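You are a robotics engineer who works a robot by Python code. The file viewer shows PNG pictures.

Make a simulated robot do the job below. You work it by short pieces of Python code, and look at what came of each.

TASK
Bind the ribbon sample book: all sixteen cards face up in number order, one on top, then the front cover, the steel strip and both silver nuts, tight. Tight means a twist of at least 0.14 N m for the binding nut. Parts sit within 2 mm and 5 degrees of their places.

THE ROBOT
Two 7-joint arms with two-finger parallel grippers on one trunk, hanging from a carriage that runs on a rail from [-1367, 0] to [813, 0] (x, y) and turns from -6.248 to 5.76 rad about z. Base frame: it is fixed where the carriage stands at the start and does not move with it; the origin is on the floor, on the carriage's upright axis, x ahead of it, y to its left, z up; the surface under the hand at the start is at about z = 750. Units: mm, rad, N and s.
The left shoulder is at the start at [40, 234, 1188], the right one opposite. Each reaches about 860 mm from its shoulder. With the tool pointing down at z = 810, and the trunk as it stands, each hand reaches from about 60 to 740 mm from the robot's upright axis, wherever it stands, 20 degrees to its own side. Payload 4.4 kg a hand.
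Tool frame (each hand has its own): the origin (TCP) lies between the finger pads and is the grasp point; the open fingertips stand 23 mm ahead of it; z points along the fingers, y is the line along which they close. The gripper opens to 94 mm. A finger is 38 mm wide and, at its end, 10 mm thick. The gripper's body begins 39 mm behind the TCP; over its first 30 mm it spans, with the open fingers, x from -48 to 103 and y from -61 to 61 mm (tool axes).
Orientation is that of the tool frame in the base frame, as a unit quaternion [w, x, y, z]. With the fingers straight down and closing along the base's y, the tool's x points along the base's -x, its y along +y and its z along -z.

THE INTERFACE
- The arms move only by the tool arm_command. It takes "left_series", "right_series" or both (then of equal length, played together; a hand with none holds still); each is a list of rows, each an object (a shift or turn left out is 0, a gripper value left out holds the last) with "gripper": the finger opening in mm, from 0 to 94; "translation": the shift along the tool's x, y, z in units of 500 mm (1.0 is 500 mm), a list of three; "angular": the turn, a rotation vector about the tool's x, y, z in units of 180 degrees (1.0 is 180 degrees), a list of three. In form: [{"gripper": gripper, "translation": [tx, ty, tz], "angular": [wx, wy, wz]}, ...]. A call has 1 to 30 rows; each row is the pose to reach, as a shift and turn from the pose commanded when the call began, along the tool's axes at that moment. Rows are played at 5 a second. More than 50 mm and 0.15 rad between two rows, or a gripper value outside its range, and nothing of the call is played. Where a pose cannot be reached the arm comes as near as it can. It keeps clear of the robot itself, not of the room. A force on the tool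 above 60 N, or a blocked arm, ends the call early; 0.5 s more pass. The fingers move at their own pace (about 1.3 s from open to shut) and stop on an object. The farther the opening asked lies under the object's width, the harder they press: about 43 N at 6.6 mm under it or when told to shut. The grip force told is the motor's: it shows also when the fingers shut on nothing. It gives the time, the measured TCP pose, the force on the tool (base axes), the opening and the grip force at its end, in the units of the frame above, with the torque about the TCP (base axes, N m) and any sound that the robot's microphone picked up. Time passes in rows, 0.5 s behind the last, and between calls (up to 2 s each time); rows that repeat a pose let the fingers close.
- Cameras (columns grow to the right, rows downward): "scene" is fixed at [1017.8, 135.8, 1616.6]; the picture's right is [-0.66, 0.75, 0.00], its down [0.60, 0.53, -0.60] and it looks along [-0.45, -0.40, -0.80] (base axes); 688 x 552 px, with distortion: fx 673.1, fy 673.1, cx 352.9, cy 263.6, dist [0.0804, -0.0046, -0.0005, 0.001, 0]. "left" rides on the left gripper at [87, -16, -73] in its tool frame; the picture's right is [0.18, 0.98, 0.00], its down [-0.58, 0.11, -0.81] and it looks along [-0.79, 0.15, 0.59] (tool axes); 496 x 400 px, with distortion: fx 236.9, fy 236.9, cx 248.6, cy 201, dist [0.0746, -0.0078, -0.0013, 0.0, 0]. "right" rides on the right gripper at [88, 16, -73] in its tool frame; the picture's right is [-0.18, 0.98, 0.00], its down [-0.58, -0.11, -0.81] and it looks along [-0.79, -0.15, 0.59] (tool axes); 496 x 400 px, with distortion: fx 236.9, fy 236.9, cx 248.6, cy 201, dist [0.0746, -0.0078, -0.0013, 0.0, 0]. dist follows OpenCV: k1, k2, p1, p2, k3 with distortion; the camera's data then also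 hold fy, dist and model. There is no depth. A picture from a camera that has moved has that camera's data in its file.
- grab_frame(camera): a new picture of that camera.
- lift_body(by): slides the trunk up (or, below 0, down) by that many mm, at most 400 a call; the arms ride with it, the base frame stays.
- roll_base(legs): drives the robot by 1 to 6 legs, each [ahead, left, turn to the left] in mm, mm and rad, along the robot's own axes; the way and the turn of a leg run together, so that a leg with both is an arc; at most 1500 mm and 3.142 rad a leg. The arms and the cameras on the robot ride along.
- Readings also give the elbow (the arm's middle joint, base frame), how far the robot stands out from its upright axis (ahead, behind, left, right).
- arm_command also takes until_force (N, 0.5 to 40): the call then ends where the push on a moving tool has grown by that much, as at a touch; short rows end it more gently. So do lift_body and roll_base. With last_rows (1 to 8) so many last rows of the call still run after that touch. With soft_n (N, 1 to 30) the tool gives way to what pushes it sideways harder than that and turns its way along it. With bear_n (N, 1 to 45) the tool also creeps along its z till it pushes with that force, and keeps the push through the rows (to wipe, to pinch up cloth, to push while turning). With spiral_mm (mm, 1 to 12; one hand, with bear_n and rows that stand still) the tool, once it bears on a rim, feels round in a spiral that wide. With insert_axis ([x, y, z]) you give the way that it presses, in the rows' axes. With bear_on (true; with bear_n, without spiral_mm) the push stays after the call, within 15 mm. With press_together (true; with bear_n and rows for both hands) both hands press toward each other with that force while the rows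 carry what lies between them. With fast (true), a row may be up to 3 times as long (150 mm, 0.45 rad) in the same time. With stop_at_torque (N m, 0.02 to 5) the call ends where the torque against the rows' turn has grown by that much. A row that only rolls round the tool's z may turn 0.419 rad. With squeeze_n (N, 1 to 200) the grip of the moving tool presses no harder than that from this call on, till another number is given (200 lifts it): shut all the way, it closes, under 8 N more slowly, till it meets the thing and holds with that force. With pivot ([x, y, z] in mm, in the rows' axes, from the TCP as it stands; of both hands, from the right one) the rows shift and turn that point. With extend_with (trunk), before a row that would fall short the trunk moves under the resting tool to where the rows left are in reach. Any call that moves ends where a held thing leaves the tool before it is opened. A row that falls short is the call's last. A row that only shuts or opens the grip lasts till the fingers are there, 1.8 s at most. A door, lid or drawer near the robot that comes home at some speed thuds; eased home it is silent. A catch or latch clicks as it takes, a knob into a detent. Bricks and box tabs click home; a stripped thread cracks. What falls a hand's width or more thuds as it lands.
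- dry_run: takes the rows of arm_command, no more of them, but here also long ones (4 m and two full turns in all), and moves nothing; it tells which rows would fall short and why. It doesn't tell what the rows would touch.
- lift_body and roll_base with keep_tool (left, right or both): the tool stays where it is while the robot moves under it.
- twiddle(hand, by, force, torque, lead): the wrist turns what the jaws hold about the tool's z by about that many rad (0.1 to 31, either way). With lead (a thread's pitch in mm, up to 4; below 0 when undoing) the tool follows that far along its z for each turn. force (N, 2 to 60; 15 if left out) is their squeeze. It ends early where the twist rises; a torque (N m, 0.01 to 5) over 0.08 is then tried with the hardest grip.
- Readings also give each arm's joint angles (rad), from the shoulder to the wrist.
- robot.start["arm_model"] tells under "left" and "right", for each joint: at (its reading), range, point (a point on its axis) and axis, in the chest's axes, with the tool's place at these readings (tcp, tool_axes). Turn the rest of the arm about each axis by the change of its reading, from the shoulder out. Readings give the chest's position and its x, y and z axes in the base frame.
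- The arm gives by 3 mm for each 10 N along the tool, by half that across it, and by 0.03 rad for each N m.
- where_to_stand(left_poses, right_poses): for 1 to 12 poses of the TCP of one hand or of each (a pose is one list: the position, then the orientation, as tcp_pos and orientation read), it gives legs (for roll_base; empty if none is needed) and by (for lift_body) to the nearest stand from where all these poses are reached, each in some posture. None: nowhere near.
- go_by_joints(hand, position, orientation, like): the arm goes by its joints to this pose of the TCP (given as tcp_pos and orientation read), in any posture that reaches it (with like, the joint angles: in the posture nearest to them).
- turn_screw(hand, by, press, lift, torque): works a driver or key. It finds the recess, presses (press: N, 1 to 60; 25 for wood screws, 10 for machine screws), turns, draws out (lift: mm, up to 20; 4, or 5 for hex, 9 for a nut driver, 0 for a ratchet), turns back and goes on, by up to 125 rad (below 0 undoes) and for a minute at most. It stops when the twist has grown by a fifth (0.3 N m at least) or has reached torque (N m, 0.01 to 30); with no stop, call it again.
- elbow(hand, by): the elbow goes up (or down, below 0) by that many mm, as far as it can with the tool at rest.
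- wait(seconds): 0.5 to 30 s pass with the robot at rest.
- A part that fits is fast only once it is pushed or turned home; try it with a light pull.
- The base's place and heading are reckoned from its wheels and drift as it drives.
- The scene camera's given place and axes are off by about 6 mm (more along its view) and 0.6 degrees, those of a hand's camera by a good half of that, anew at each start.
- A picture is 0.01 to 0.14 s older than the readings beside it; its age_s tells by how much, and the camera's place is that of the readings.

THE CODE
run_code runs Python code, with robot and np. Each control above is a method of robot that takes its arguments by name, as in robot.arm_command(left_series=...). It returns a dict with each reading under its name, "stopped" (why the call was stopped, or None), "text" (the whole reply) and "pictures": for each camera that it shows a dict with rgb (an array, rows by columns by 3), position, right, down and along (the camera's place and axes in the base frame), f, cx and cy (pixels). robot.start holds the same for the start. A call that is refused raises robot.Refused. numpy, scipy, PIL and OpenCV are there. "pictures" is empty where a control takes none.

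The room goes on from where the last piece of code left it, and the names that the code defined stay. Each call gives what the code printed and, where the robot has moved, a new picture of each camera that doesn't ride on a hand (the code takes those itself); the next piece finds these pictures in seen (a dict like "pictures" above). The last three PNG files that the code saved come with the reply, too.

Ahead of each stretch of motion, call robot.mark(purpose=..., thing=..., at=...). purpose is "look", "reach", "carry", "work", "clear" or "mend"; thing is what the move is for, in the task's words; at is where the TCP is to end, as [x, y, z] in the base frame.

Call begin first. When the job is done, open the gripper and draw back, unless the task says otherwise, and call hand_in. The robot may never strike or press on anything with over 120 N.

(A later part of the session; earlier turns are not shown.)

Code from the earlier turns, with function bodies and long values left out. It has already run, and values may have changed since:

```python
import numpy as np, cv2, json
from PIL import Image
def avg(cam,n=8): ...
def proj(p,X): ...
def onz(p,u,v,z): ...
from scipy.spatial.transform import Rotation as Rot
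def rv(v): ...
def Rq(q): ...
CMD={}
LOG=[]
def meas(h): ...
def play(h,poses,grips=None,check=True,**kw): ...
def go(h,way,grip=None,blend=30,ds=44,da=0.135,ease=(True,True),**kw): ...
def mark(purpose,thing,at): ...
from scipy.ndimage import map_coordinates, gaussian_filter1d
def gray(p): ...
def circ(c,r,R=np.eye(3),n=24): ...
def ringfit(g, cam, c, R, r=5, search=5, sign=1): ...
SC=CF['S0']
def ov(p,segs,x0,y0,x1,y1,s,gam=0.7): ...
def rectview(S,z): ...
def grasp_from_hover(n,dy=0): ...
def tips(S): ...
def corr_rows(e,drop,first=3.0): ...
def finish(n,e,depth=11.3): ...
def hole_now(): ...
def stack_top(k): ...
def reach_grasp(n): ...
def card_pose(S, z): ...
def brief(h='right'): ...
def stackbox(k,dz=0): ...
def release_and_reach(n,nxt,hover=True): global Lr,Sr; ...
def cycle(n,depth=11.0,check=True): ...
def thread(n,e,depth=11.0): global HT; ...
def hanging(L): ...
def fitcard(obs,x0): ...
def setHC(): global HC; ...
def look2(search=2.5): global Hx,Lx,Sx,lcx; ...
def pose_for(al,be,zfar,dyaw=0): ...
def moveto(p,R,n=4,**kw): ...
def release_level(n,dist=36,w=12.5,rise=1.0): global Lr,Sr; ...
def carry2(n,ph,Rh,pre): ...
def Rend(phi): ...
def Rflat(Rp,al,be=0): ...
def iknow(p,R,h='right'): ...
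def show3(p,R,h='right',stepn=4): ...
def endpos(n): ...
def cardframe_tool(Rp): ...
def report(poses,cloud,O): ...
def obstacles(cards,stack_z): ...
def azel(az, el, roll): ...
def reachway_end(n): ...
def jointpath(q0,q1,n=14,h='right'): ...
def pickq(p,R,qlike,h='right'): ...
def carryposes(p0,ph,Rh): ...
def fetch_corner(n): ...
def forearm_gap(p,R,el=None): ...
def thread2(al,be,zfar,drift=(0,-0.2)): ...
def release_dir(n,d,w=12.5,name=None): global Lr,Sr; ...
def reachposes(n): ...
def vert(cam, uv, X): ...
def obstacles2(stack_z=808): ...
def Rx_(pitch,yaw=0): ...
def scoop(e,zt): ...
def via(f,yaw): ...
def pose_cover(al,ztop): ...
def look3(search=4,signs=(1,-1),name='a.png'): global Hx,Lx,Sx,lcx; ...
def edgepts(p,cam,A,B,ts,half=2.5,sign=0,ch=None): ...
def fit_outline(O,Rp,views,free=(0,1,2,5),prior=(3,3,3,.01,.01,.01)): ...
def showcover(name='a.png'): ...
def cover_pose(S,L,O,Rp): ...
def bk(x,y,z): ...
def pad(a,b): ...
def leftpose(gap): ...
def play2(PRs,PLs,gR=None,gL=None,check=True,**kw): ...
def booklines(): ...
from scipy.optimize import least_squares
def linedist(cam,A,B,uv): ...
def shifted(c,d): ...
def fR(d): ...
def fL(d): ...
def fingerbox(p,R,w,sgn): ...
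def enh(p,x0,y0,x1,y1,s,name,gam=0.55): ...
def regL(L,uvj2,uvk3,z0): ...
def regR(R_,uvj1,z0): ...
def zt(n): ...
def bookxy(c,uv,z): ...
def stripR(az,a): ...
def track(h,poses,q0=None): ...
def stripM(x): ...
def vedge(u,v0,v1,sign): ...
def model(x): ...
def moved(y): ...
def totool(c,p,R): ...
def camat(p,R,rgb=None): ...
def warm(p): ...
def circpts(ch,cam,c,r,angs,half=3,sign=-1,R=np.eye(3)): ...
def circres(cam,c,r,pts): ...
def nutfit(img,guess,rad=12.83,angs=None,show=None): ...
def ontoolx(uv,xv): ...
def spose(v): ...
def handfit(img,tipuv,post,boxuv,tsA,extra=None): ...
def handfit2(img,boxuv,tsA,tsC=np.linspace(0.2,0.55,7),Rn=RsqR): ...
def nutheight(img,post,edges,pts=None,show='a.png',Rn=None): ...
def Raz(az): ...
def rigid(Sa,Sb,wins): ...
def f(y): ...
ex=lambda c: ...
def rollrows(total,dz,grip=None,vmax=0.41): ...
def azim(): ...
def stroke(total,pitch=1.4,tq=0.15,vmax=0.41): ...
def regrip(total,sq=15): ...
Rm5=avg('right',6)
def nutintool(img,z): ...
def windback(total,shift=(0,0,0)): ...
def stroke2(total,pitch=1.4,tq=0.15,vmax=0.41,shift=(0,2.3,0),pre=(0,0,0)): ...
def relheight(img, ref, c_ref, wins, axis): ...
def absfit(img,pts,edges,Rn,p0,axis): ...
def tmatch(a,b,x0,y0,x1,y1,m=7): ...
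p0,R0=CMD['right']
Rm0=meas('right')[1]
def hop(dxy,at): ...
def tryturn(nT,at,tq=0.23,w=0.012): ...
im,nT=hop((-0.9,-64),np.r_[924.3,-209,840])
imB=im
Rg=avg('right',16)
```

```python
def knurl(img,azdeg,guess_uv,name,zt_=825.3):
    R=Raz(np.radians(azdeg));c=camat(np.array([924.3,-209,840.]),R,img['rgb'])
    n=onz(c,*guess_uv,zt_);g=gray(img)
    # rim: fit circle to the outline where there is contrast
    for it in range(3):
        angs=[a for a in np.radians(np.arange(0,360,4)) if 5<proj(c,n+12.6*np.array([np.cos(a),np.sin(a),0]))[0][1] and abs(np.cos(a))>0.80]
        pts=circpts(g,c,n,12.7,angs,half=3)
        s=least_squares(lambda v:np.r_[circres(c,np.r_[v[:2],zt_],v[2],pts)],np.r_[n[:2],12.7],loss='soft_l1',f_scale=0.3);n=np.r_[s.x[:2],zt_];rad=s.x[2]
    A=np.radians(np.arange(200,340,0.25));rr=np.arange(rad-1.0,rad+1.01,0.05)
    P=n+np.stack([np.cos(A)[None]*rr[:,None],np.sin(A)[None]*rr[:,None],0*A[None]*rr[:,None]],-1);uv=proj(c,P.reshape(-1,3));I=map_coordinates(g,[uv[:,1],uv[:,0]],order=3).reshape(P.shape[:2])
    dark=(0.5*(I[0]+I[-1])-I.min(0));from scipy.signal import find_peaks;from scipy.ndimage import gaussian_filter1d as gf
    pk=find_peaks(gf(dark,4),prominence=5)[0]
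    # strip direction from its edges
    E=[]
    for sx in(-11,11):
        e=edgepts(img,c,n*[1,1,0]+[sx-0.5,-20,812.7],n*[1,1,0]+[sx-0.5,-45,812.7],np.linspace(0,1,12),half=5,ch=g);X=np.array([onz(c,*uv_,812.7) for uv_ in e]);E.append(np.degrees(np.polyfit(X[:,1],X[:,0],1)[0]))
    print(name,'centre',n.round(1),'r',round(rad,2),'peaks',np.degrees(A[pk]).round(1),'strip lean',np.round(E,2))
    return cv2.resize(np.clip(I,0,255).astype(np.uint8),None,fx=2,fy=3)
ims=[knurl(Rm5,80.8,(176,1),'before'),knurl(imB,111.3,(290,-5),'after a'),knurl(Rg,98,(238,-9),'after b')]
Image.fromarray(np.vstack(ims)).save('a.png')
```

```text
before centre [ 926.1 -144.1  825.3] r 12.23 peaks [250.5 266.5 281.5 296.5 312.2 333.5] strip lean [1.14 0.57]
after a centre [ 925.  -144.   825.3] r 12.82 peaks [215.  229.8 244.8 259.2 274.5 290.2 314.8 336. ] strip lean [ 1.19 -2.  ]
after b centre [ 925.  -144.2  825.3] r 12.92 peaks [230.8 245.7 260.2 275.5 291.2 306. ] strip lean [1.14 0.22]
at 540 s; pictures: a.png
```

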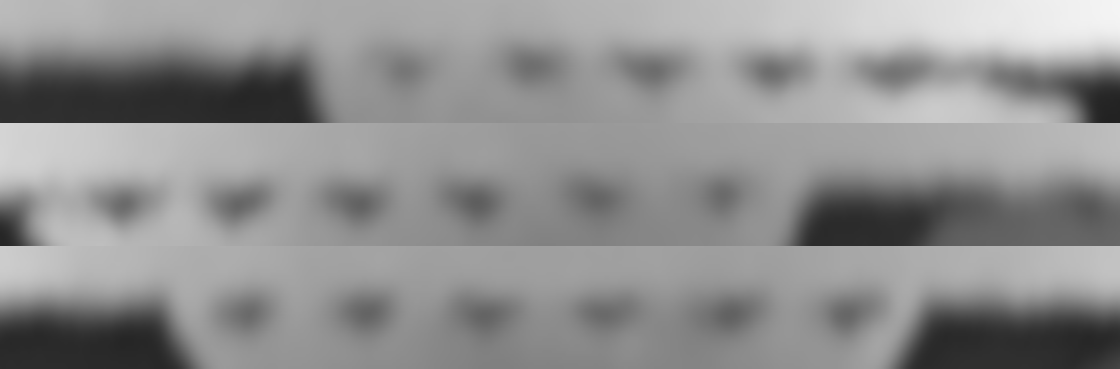

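```python
from scipy.signal import find_peaks
from scipy.ndimage import gaussian_filter1d as gf
def knurl2(img,azdeg,guess_uv,name,box,arcs):
    R=Raz(np.radians(azdeg));c=camat(np.array([924.3,-209,840.]),R,img['rgb']);z=825.3
    n=onz(c,*guess_uv,z);g=gray(img)
    for it in range(4):
        ok=lambda a,r:4<proj(c,n+r*np.array([np.cos(a),np.sin(a),0]))[0][1]
        pr=circpts(g,c,n,12.85,[a for a in np.radians(arcs) if ok(a,12.85)],half=4 if it<2 else 2.5)
        ph=circpts(g,c,n,3.15,[a for a in np.radians(np.arange(0,360,8)) if ok(a,3.15)],half=4 if it<2 else 2,sign=1)
        s=least_squares(lambda v:np.r_[circres(c,v,12.85,pr),circres(c,v,3.15,ph) if len(ph) else [],(v[2]-z)*0.5],n,loss='soft_l1',f_scale=0.3);n=s.x
    A=np.radians(np.arange(200,340,0.25));rr=np.arange(11.8,13.9,0.05)
    P=n+np.stack([np.cos(A)[None]*rr[:,None],np.sin(A)[None]*rr[:,None],0*A[None]*rr[:,None]],-1);uv=proj(c,P.reshape(-1,3));I=map_coordinates(g,[uv[:,1],uv[:,0]],order=3).reshape(P.shape[:2])
    dark=(0.5*(I[0]+I[-1])-I.min(0));pk=find_peaks(gf(dark,6),prominence=5)[0]
    print(name,'centre',n.round(2),np.std(s.fun).round(2),'peaks',np.degrees(A[pk]).round(1),'mod15',(np.degrees(A[pk])%15).round(1))
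    return ov(c,[circ(n,12.85),circ(n,3.15)],box,0,box+110,56,9,1.0)
ims=[knurl2(Rm5,80.8,(176,1),'before',122,np.r_[170:236:4,345:372:3]),knurl2(imB,111.3,(290,-5),'after a',235,np.r_[170:200:3,305:372:4]),knurl2(Rg,98,(238,-9),'after b',183,np.r_[170:217:3,320:372:3])]
Image.fromarray(np.vstack(ims)).save('a.png')
```

```text
before centre [ 924.75 -145.03  820.93] 0.4 peaks [250.2 266.5 281.5 296.8 312.5] mod15 [10.2 11.5 11.5 11.8 12.5]
after a centre [ 925.05 -144.39  824.77] 0.18 peaks [214.2 229.2 244.3 259.2 274.8 291.  315.8] mod15 [4.2 4.2 4.3 4.2 4.8 6.  0.8]
after b centre [ 925.01 -144.56  824.92] 0.11 peaks [229.8 245.2 260.2 275.8 291.8 306.8] mod15 [4.8 5.2 5.2 5.8 6.8 6.8]
at 540 s; pictures: a.png
```

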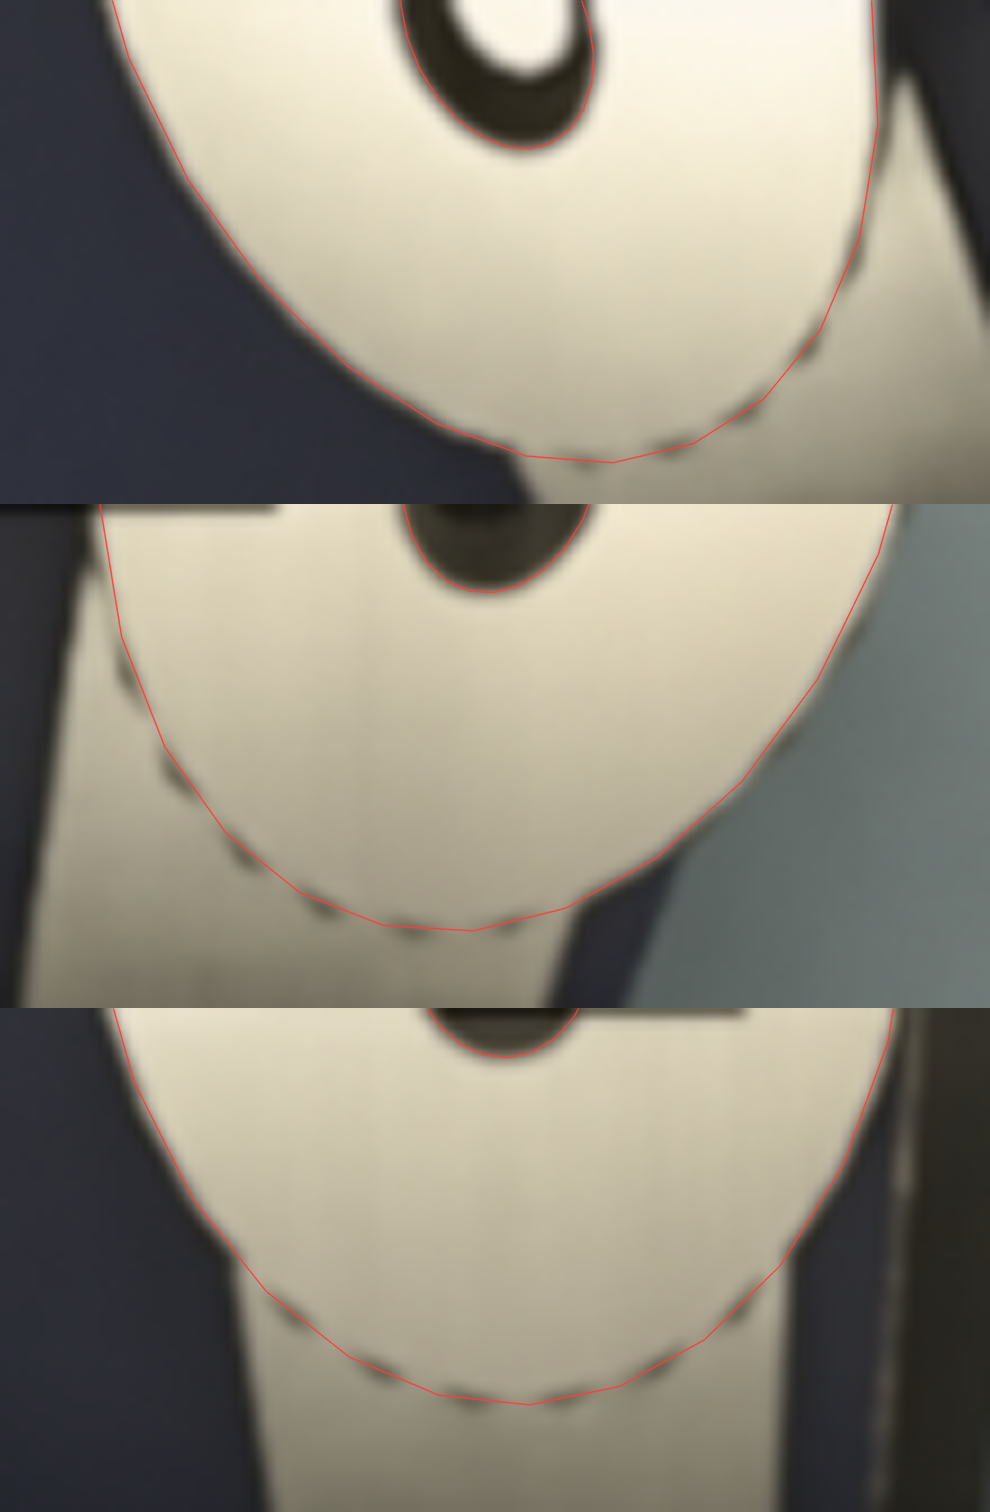

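```python
p0,R0=CMD['right'];Rm0=meas('right')[1]
r=play('right',[(p0,R0@rv([0,0,a])) for a in(0.006,0.012,0.018,0.024,0.024)],check=False,stop_at_torque=0.32);brief()
print('turned',Rot.from_matrix(Rm0.T@meas('right')[1]).as_rotvec(),np.degrees(azim()),meas('right')[1][:,2])
Rg2=avg('right',16)
```

```text
t=541.2 stop=None p=[ 920.9 -207.9  840.1] err=[ 0.  -0.1  0. ] w=22.8 gf=43.3 F=[2.2, 1.6, -0.3] T=[-0.02, 0.0, 0.28] el=[596.8, -222.0, 1045.3] 
turned [ 0.    -0.     0.013] 97.29321878635511 [ 0.006 -0.005 -1.   ]
at 541 s; pictures: scene
```

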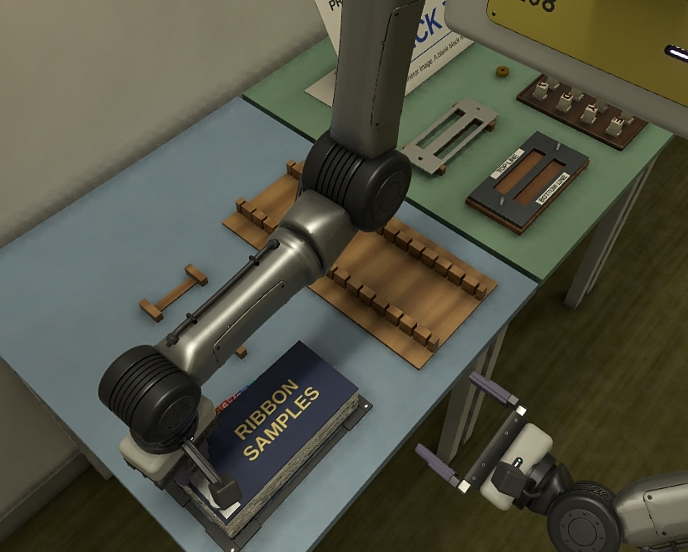

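```python
p0,R0=CMD['right'];R1=R0@rv([0,0,-np.radians(16.7)])
mark('clear','silver nut',p0+[0,0,16]);play('right',[(p0,R0)],[38],check=False)
t1=p0+[2.6,64.3,0];at=np.r_[925.3,-144.9,840];mark('reach','silver nut',at)
go('right',[(p0+[0,0,19],R0),(t1+[0,0,19],R1),(t1,R1)],blend=9,ds=22,da=0.1);brief()
im=avg('right',6);nT,h=nutintool(im,14.5);print('nut',nT,h,np.degrees(azim()))
assert np.abs(nT[:2]).max()<3.5
p0,R0=CMD['right'];p1=p0+R0@[0.5*nT[0],nT[1],0];mark('work','silver nut',at)
play('right',[(p1,R0),(p1,R0)],[38,0],check=False,squeeze_n=40);brief();Rm0=meas('right')[1];print(np.degrees(azim()))
r=play('right',[(p1,R0@rv([0,0,a])) for a in(0.007,0.014,0.021,0.028,0.034,0.034)],check=False,stop_at_torque=0.33);brief()
print('turned',Rot.from_matrix(Rm0.T@meas('right')[1]).as_rotvec(),np.degrees(azim()))
```

```text
t=544.0 stop=None p=[ 924.1 -142.6  840. ] err=[ 0.6  0.9 -0.1] w=37.5 gf=0.0 F=[-0.4, -0.3, 0.4] T=[0.02, -0.01, -0.03] el=[606.8, -200.1, 1050.9] 
nut [-0.492 -1.801 14.5  ] [243.867 160.368] 113.82654691055743
t=544.9 stop=None p=[ 922.9 -144.9  840.8] err=[ 0.956 -0.46   0.704] w=22.9 gf=43.4 F=[1.2, 0.4, 0.2] T=[0.03, -0.04, 0.01] el=[602.9, -202.6, 1050.7] 
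113.82607536207261
t=546.6 stop=stopped in row 4 (right hand): the torque grew by the amount asked; the commanded pose is now the measured one p=[ 923.  -145.   840.8] err=[0. 0. 0.] w=22.9 gf=43.5 F=[0.2, 0.3, 0.8] T=[0.0, -0.01, 0.07] el=[603.1, -200.7, 1049.2] {'stopped in row 4 (right hand)': 'the torque grew by the amount asked; the commanded pose is now the measured one'}
turned [0.003 0.001 0.017] 112.84175825638056
at 547 s; pictures: scene
```

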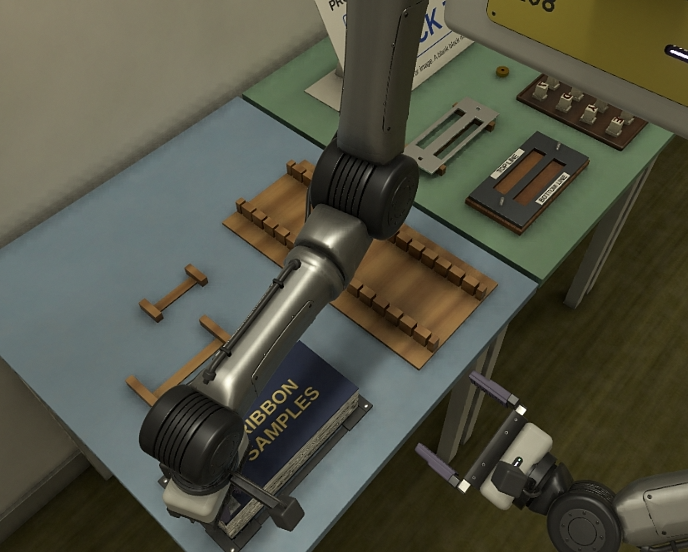

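```python
p0,R0=CMD['right'];end=np.array([830,-400,950.])
mark('clear','silver nut',end)
play('right',[(p0,R0)],[42],check=False)
go('right',[(p0+[0,0,45],R0),(p0+[-30,-90,95],R0),(end,R0)],grip=lambda i:42 if i<0.9 else 94,blend=25,ds=40);brief()
SF=avg('scene',16);LF=avg('left',16)
Image.fromarray(rectview(dict(SC,rgb=SF['rgb']),809.7)).save('s1.png')
enh(SF,150,330,385,552,6,'s.png',0.8);enh(LF,0,0,230,175,6,'l.png',0.75)
```

```text
t=550.0 stop=None p=[ 828.3 -398.   949.4] err=[-1.7  2.  -0.6] w=93.9 gf=0.0 F=[-0.1, 0.0, 0.7] T=[-0.02, -0.03, -0.03] el=[510.4, -343.2, 1057.2]
at 550 s; pictures: scene, s1.png, s.png, l.png
```

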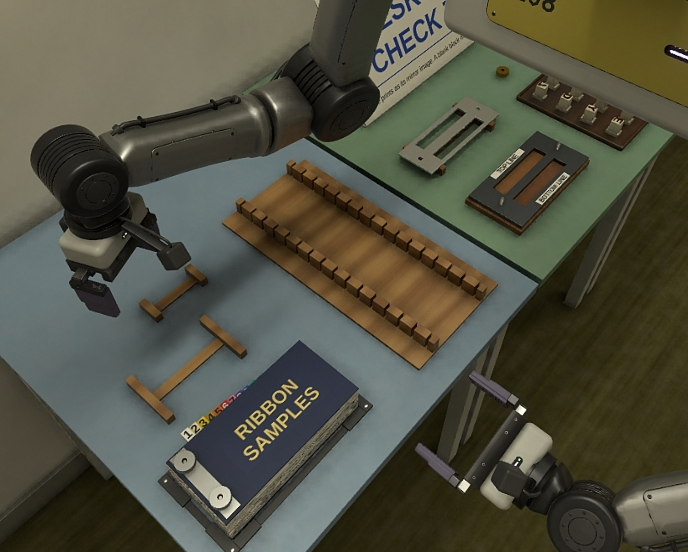

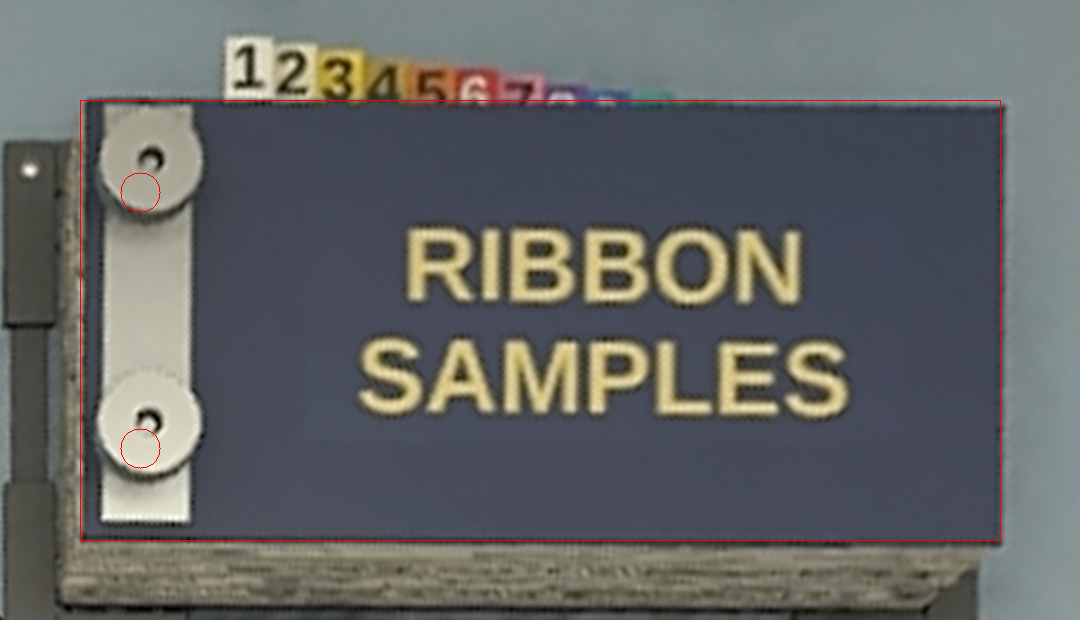

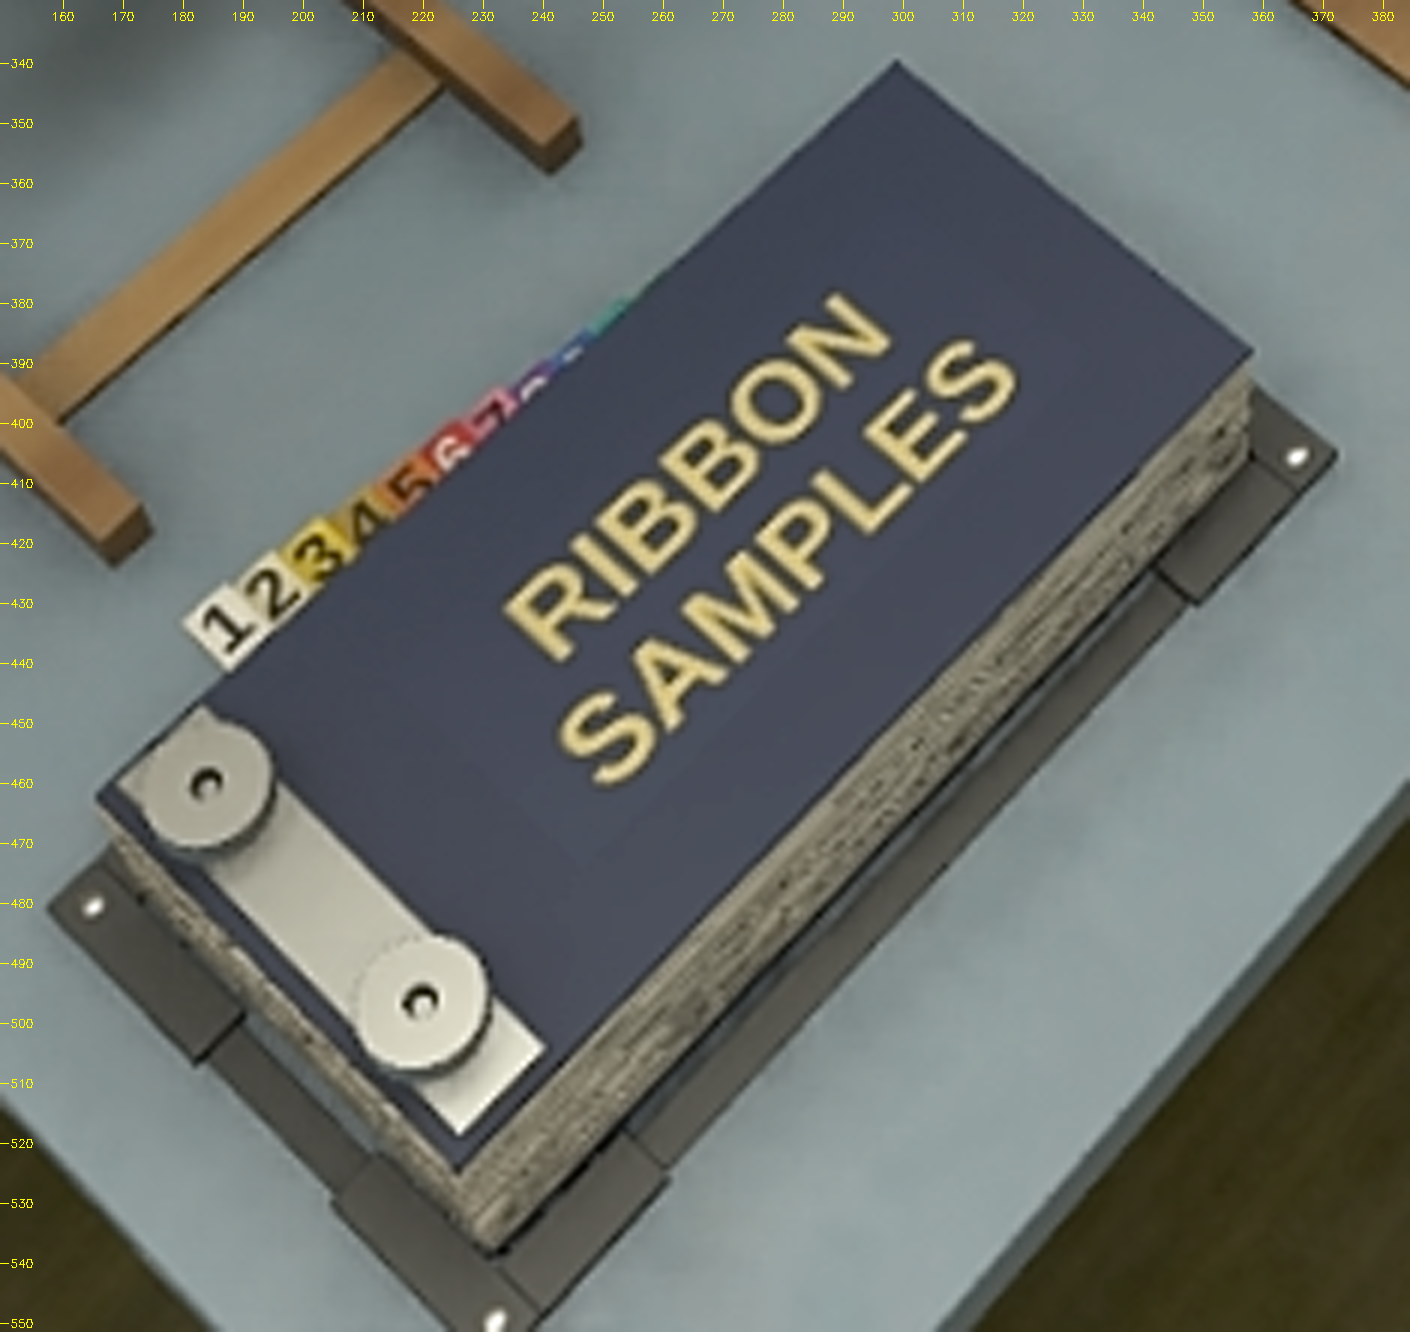

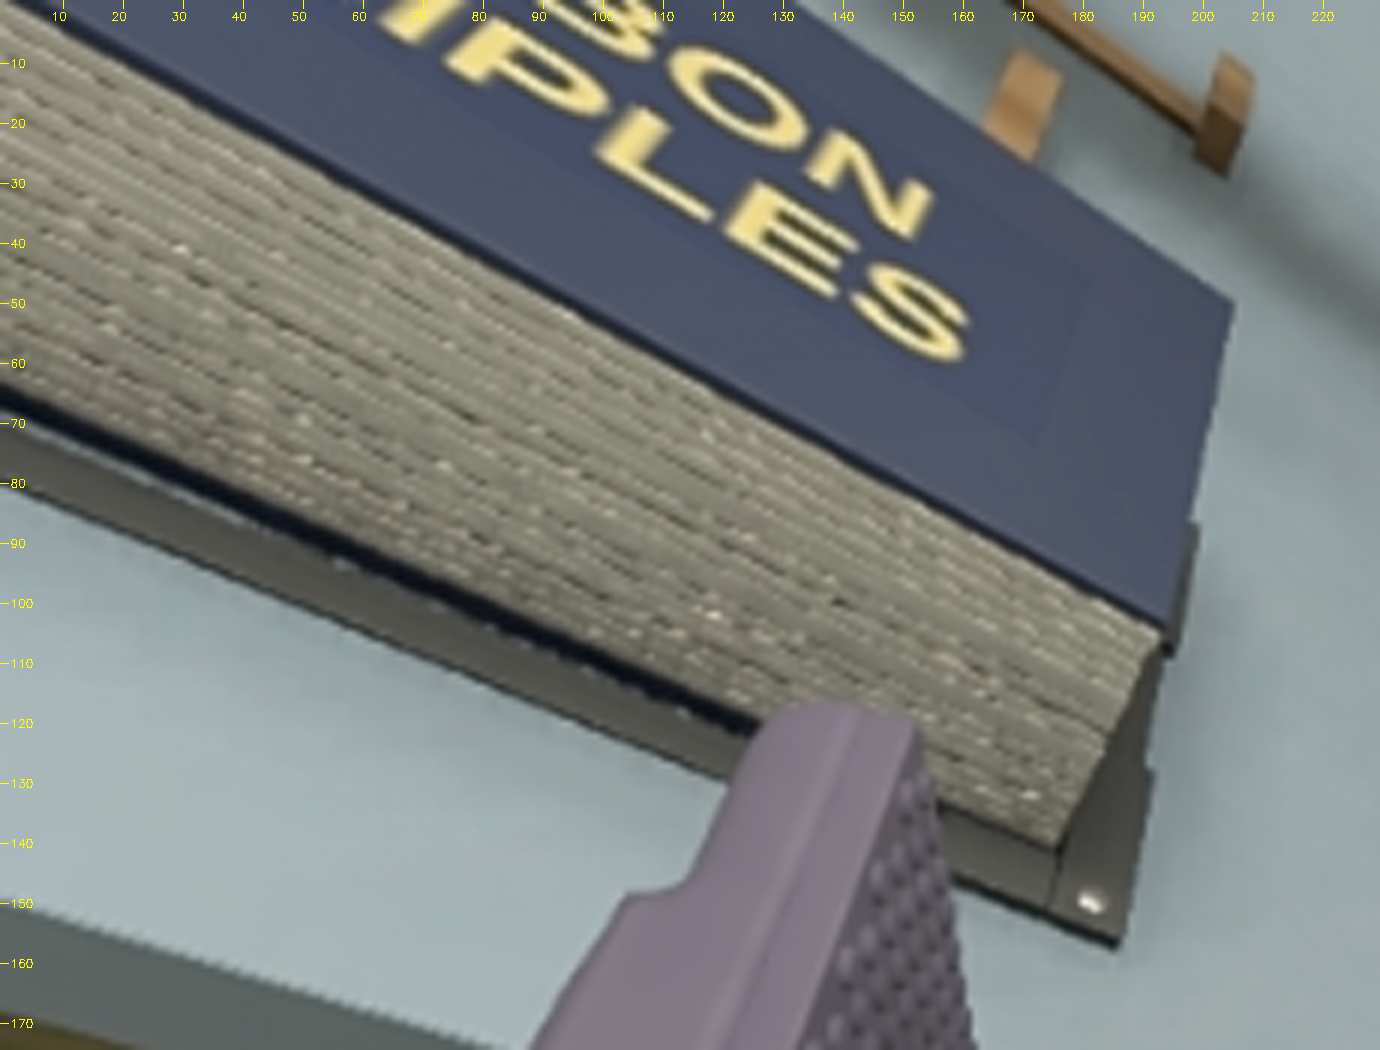

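```python
g_=gray(SF)
def rimc(guess):
    n=np.array(guess,float)
    for it in range(3):
        h,_=ringfit(g_,SC,n,np.eye(3),12.7,search=2.5,sign=-1);n=onz(SC,*h,n[2])
    return n
nA=rimc(onz(SC,184,460.2,825));nB=rimc(onz(SC,219.7,496.5,825));print(nA,nB,np.linalg.norm(nA-nB))
o=(nA+nB)/2
def rectfit(cx,L,W,z,edges):
    def P(v):
        Rm=rv([0,0,v[2]]);c=np.r_[v[:2],z];return {k:c+Rm@[a,b,0] for k,(a,b) in {'A':(L/2,-W/2),'B':(-L/2,-W/2),'C':(-L/2,W/2),'D':(L/2,W/2)}.items()}
    v=np.r_[o[0]+cx,o[1]-cx*0.012,-0.012]
    for it in range(2):
        M=P(v);E={k:edgepts(SF,SC,M[k[0]],M[k[1]],ts,half=1.8,ch=g_) for k,ts in edges.items()}
        v=least_squares(lambda v:[linedist(SC,P(v)[k[0]],P(v)[k[1]],uv) for k in E for uv in E[k]],v,x_scale=[1,1,.01],loss='soft_l1',f_scale=0.3).x
    return v
cv_=rectfit(-100,230,110,809.7,{'AB':np.linspace(.72,.97,6),'BC':np.linspace(.1,.9,8),'CD':np.linspace(.1,.9,10),'DA':np.linspace(.1,.9,8)})
st_=rectfit(0,22,104,812.7,{'BC':np.linspace(.35,.6,5),'CD':np.linspace(.15,.85,5),'DA':np.linspace(.38,.62,5)})
print('post line yaw',np.arctan2(-(nB-nA)[0],(nB-nA)[1]),'mid',o)
print('cover',cv_,'hole-line offset',cv_[:2]+100*np.array([np.cos(cv_[2]),np.sin(cv_[2])])-o[:2]);print('strip',st_,st_[:2]-o[:2])
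A=robot.start['pictures']['scene']['rgb'];Image.fromarray(np.hstack([A,SF['rgb']])).save('cmp.png')
```

```text
[ 923.252 -209.782  825.   ] [ 924.111 -145.371  825.   ] 64.41637169506258
post line yaw -0.013327140611670512 mid [ 923.682 -177.576  825.   ]
cover [ 823.528 -174.596   -0.011] hole-line offset [-0.16   1.877]
strip [ 922.963 -177.183   -0.013] [-0.719  0.393]
at 550 s; pictures: cmp.png
```

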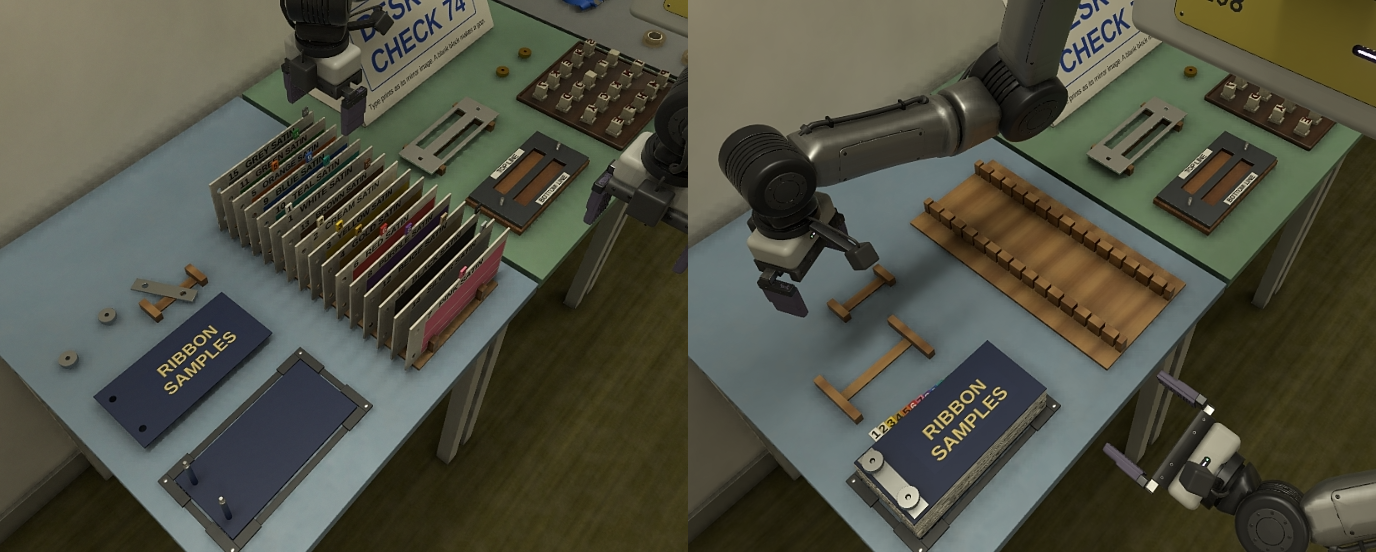

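Request:
hand_in()

```text
Handed in.
```

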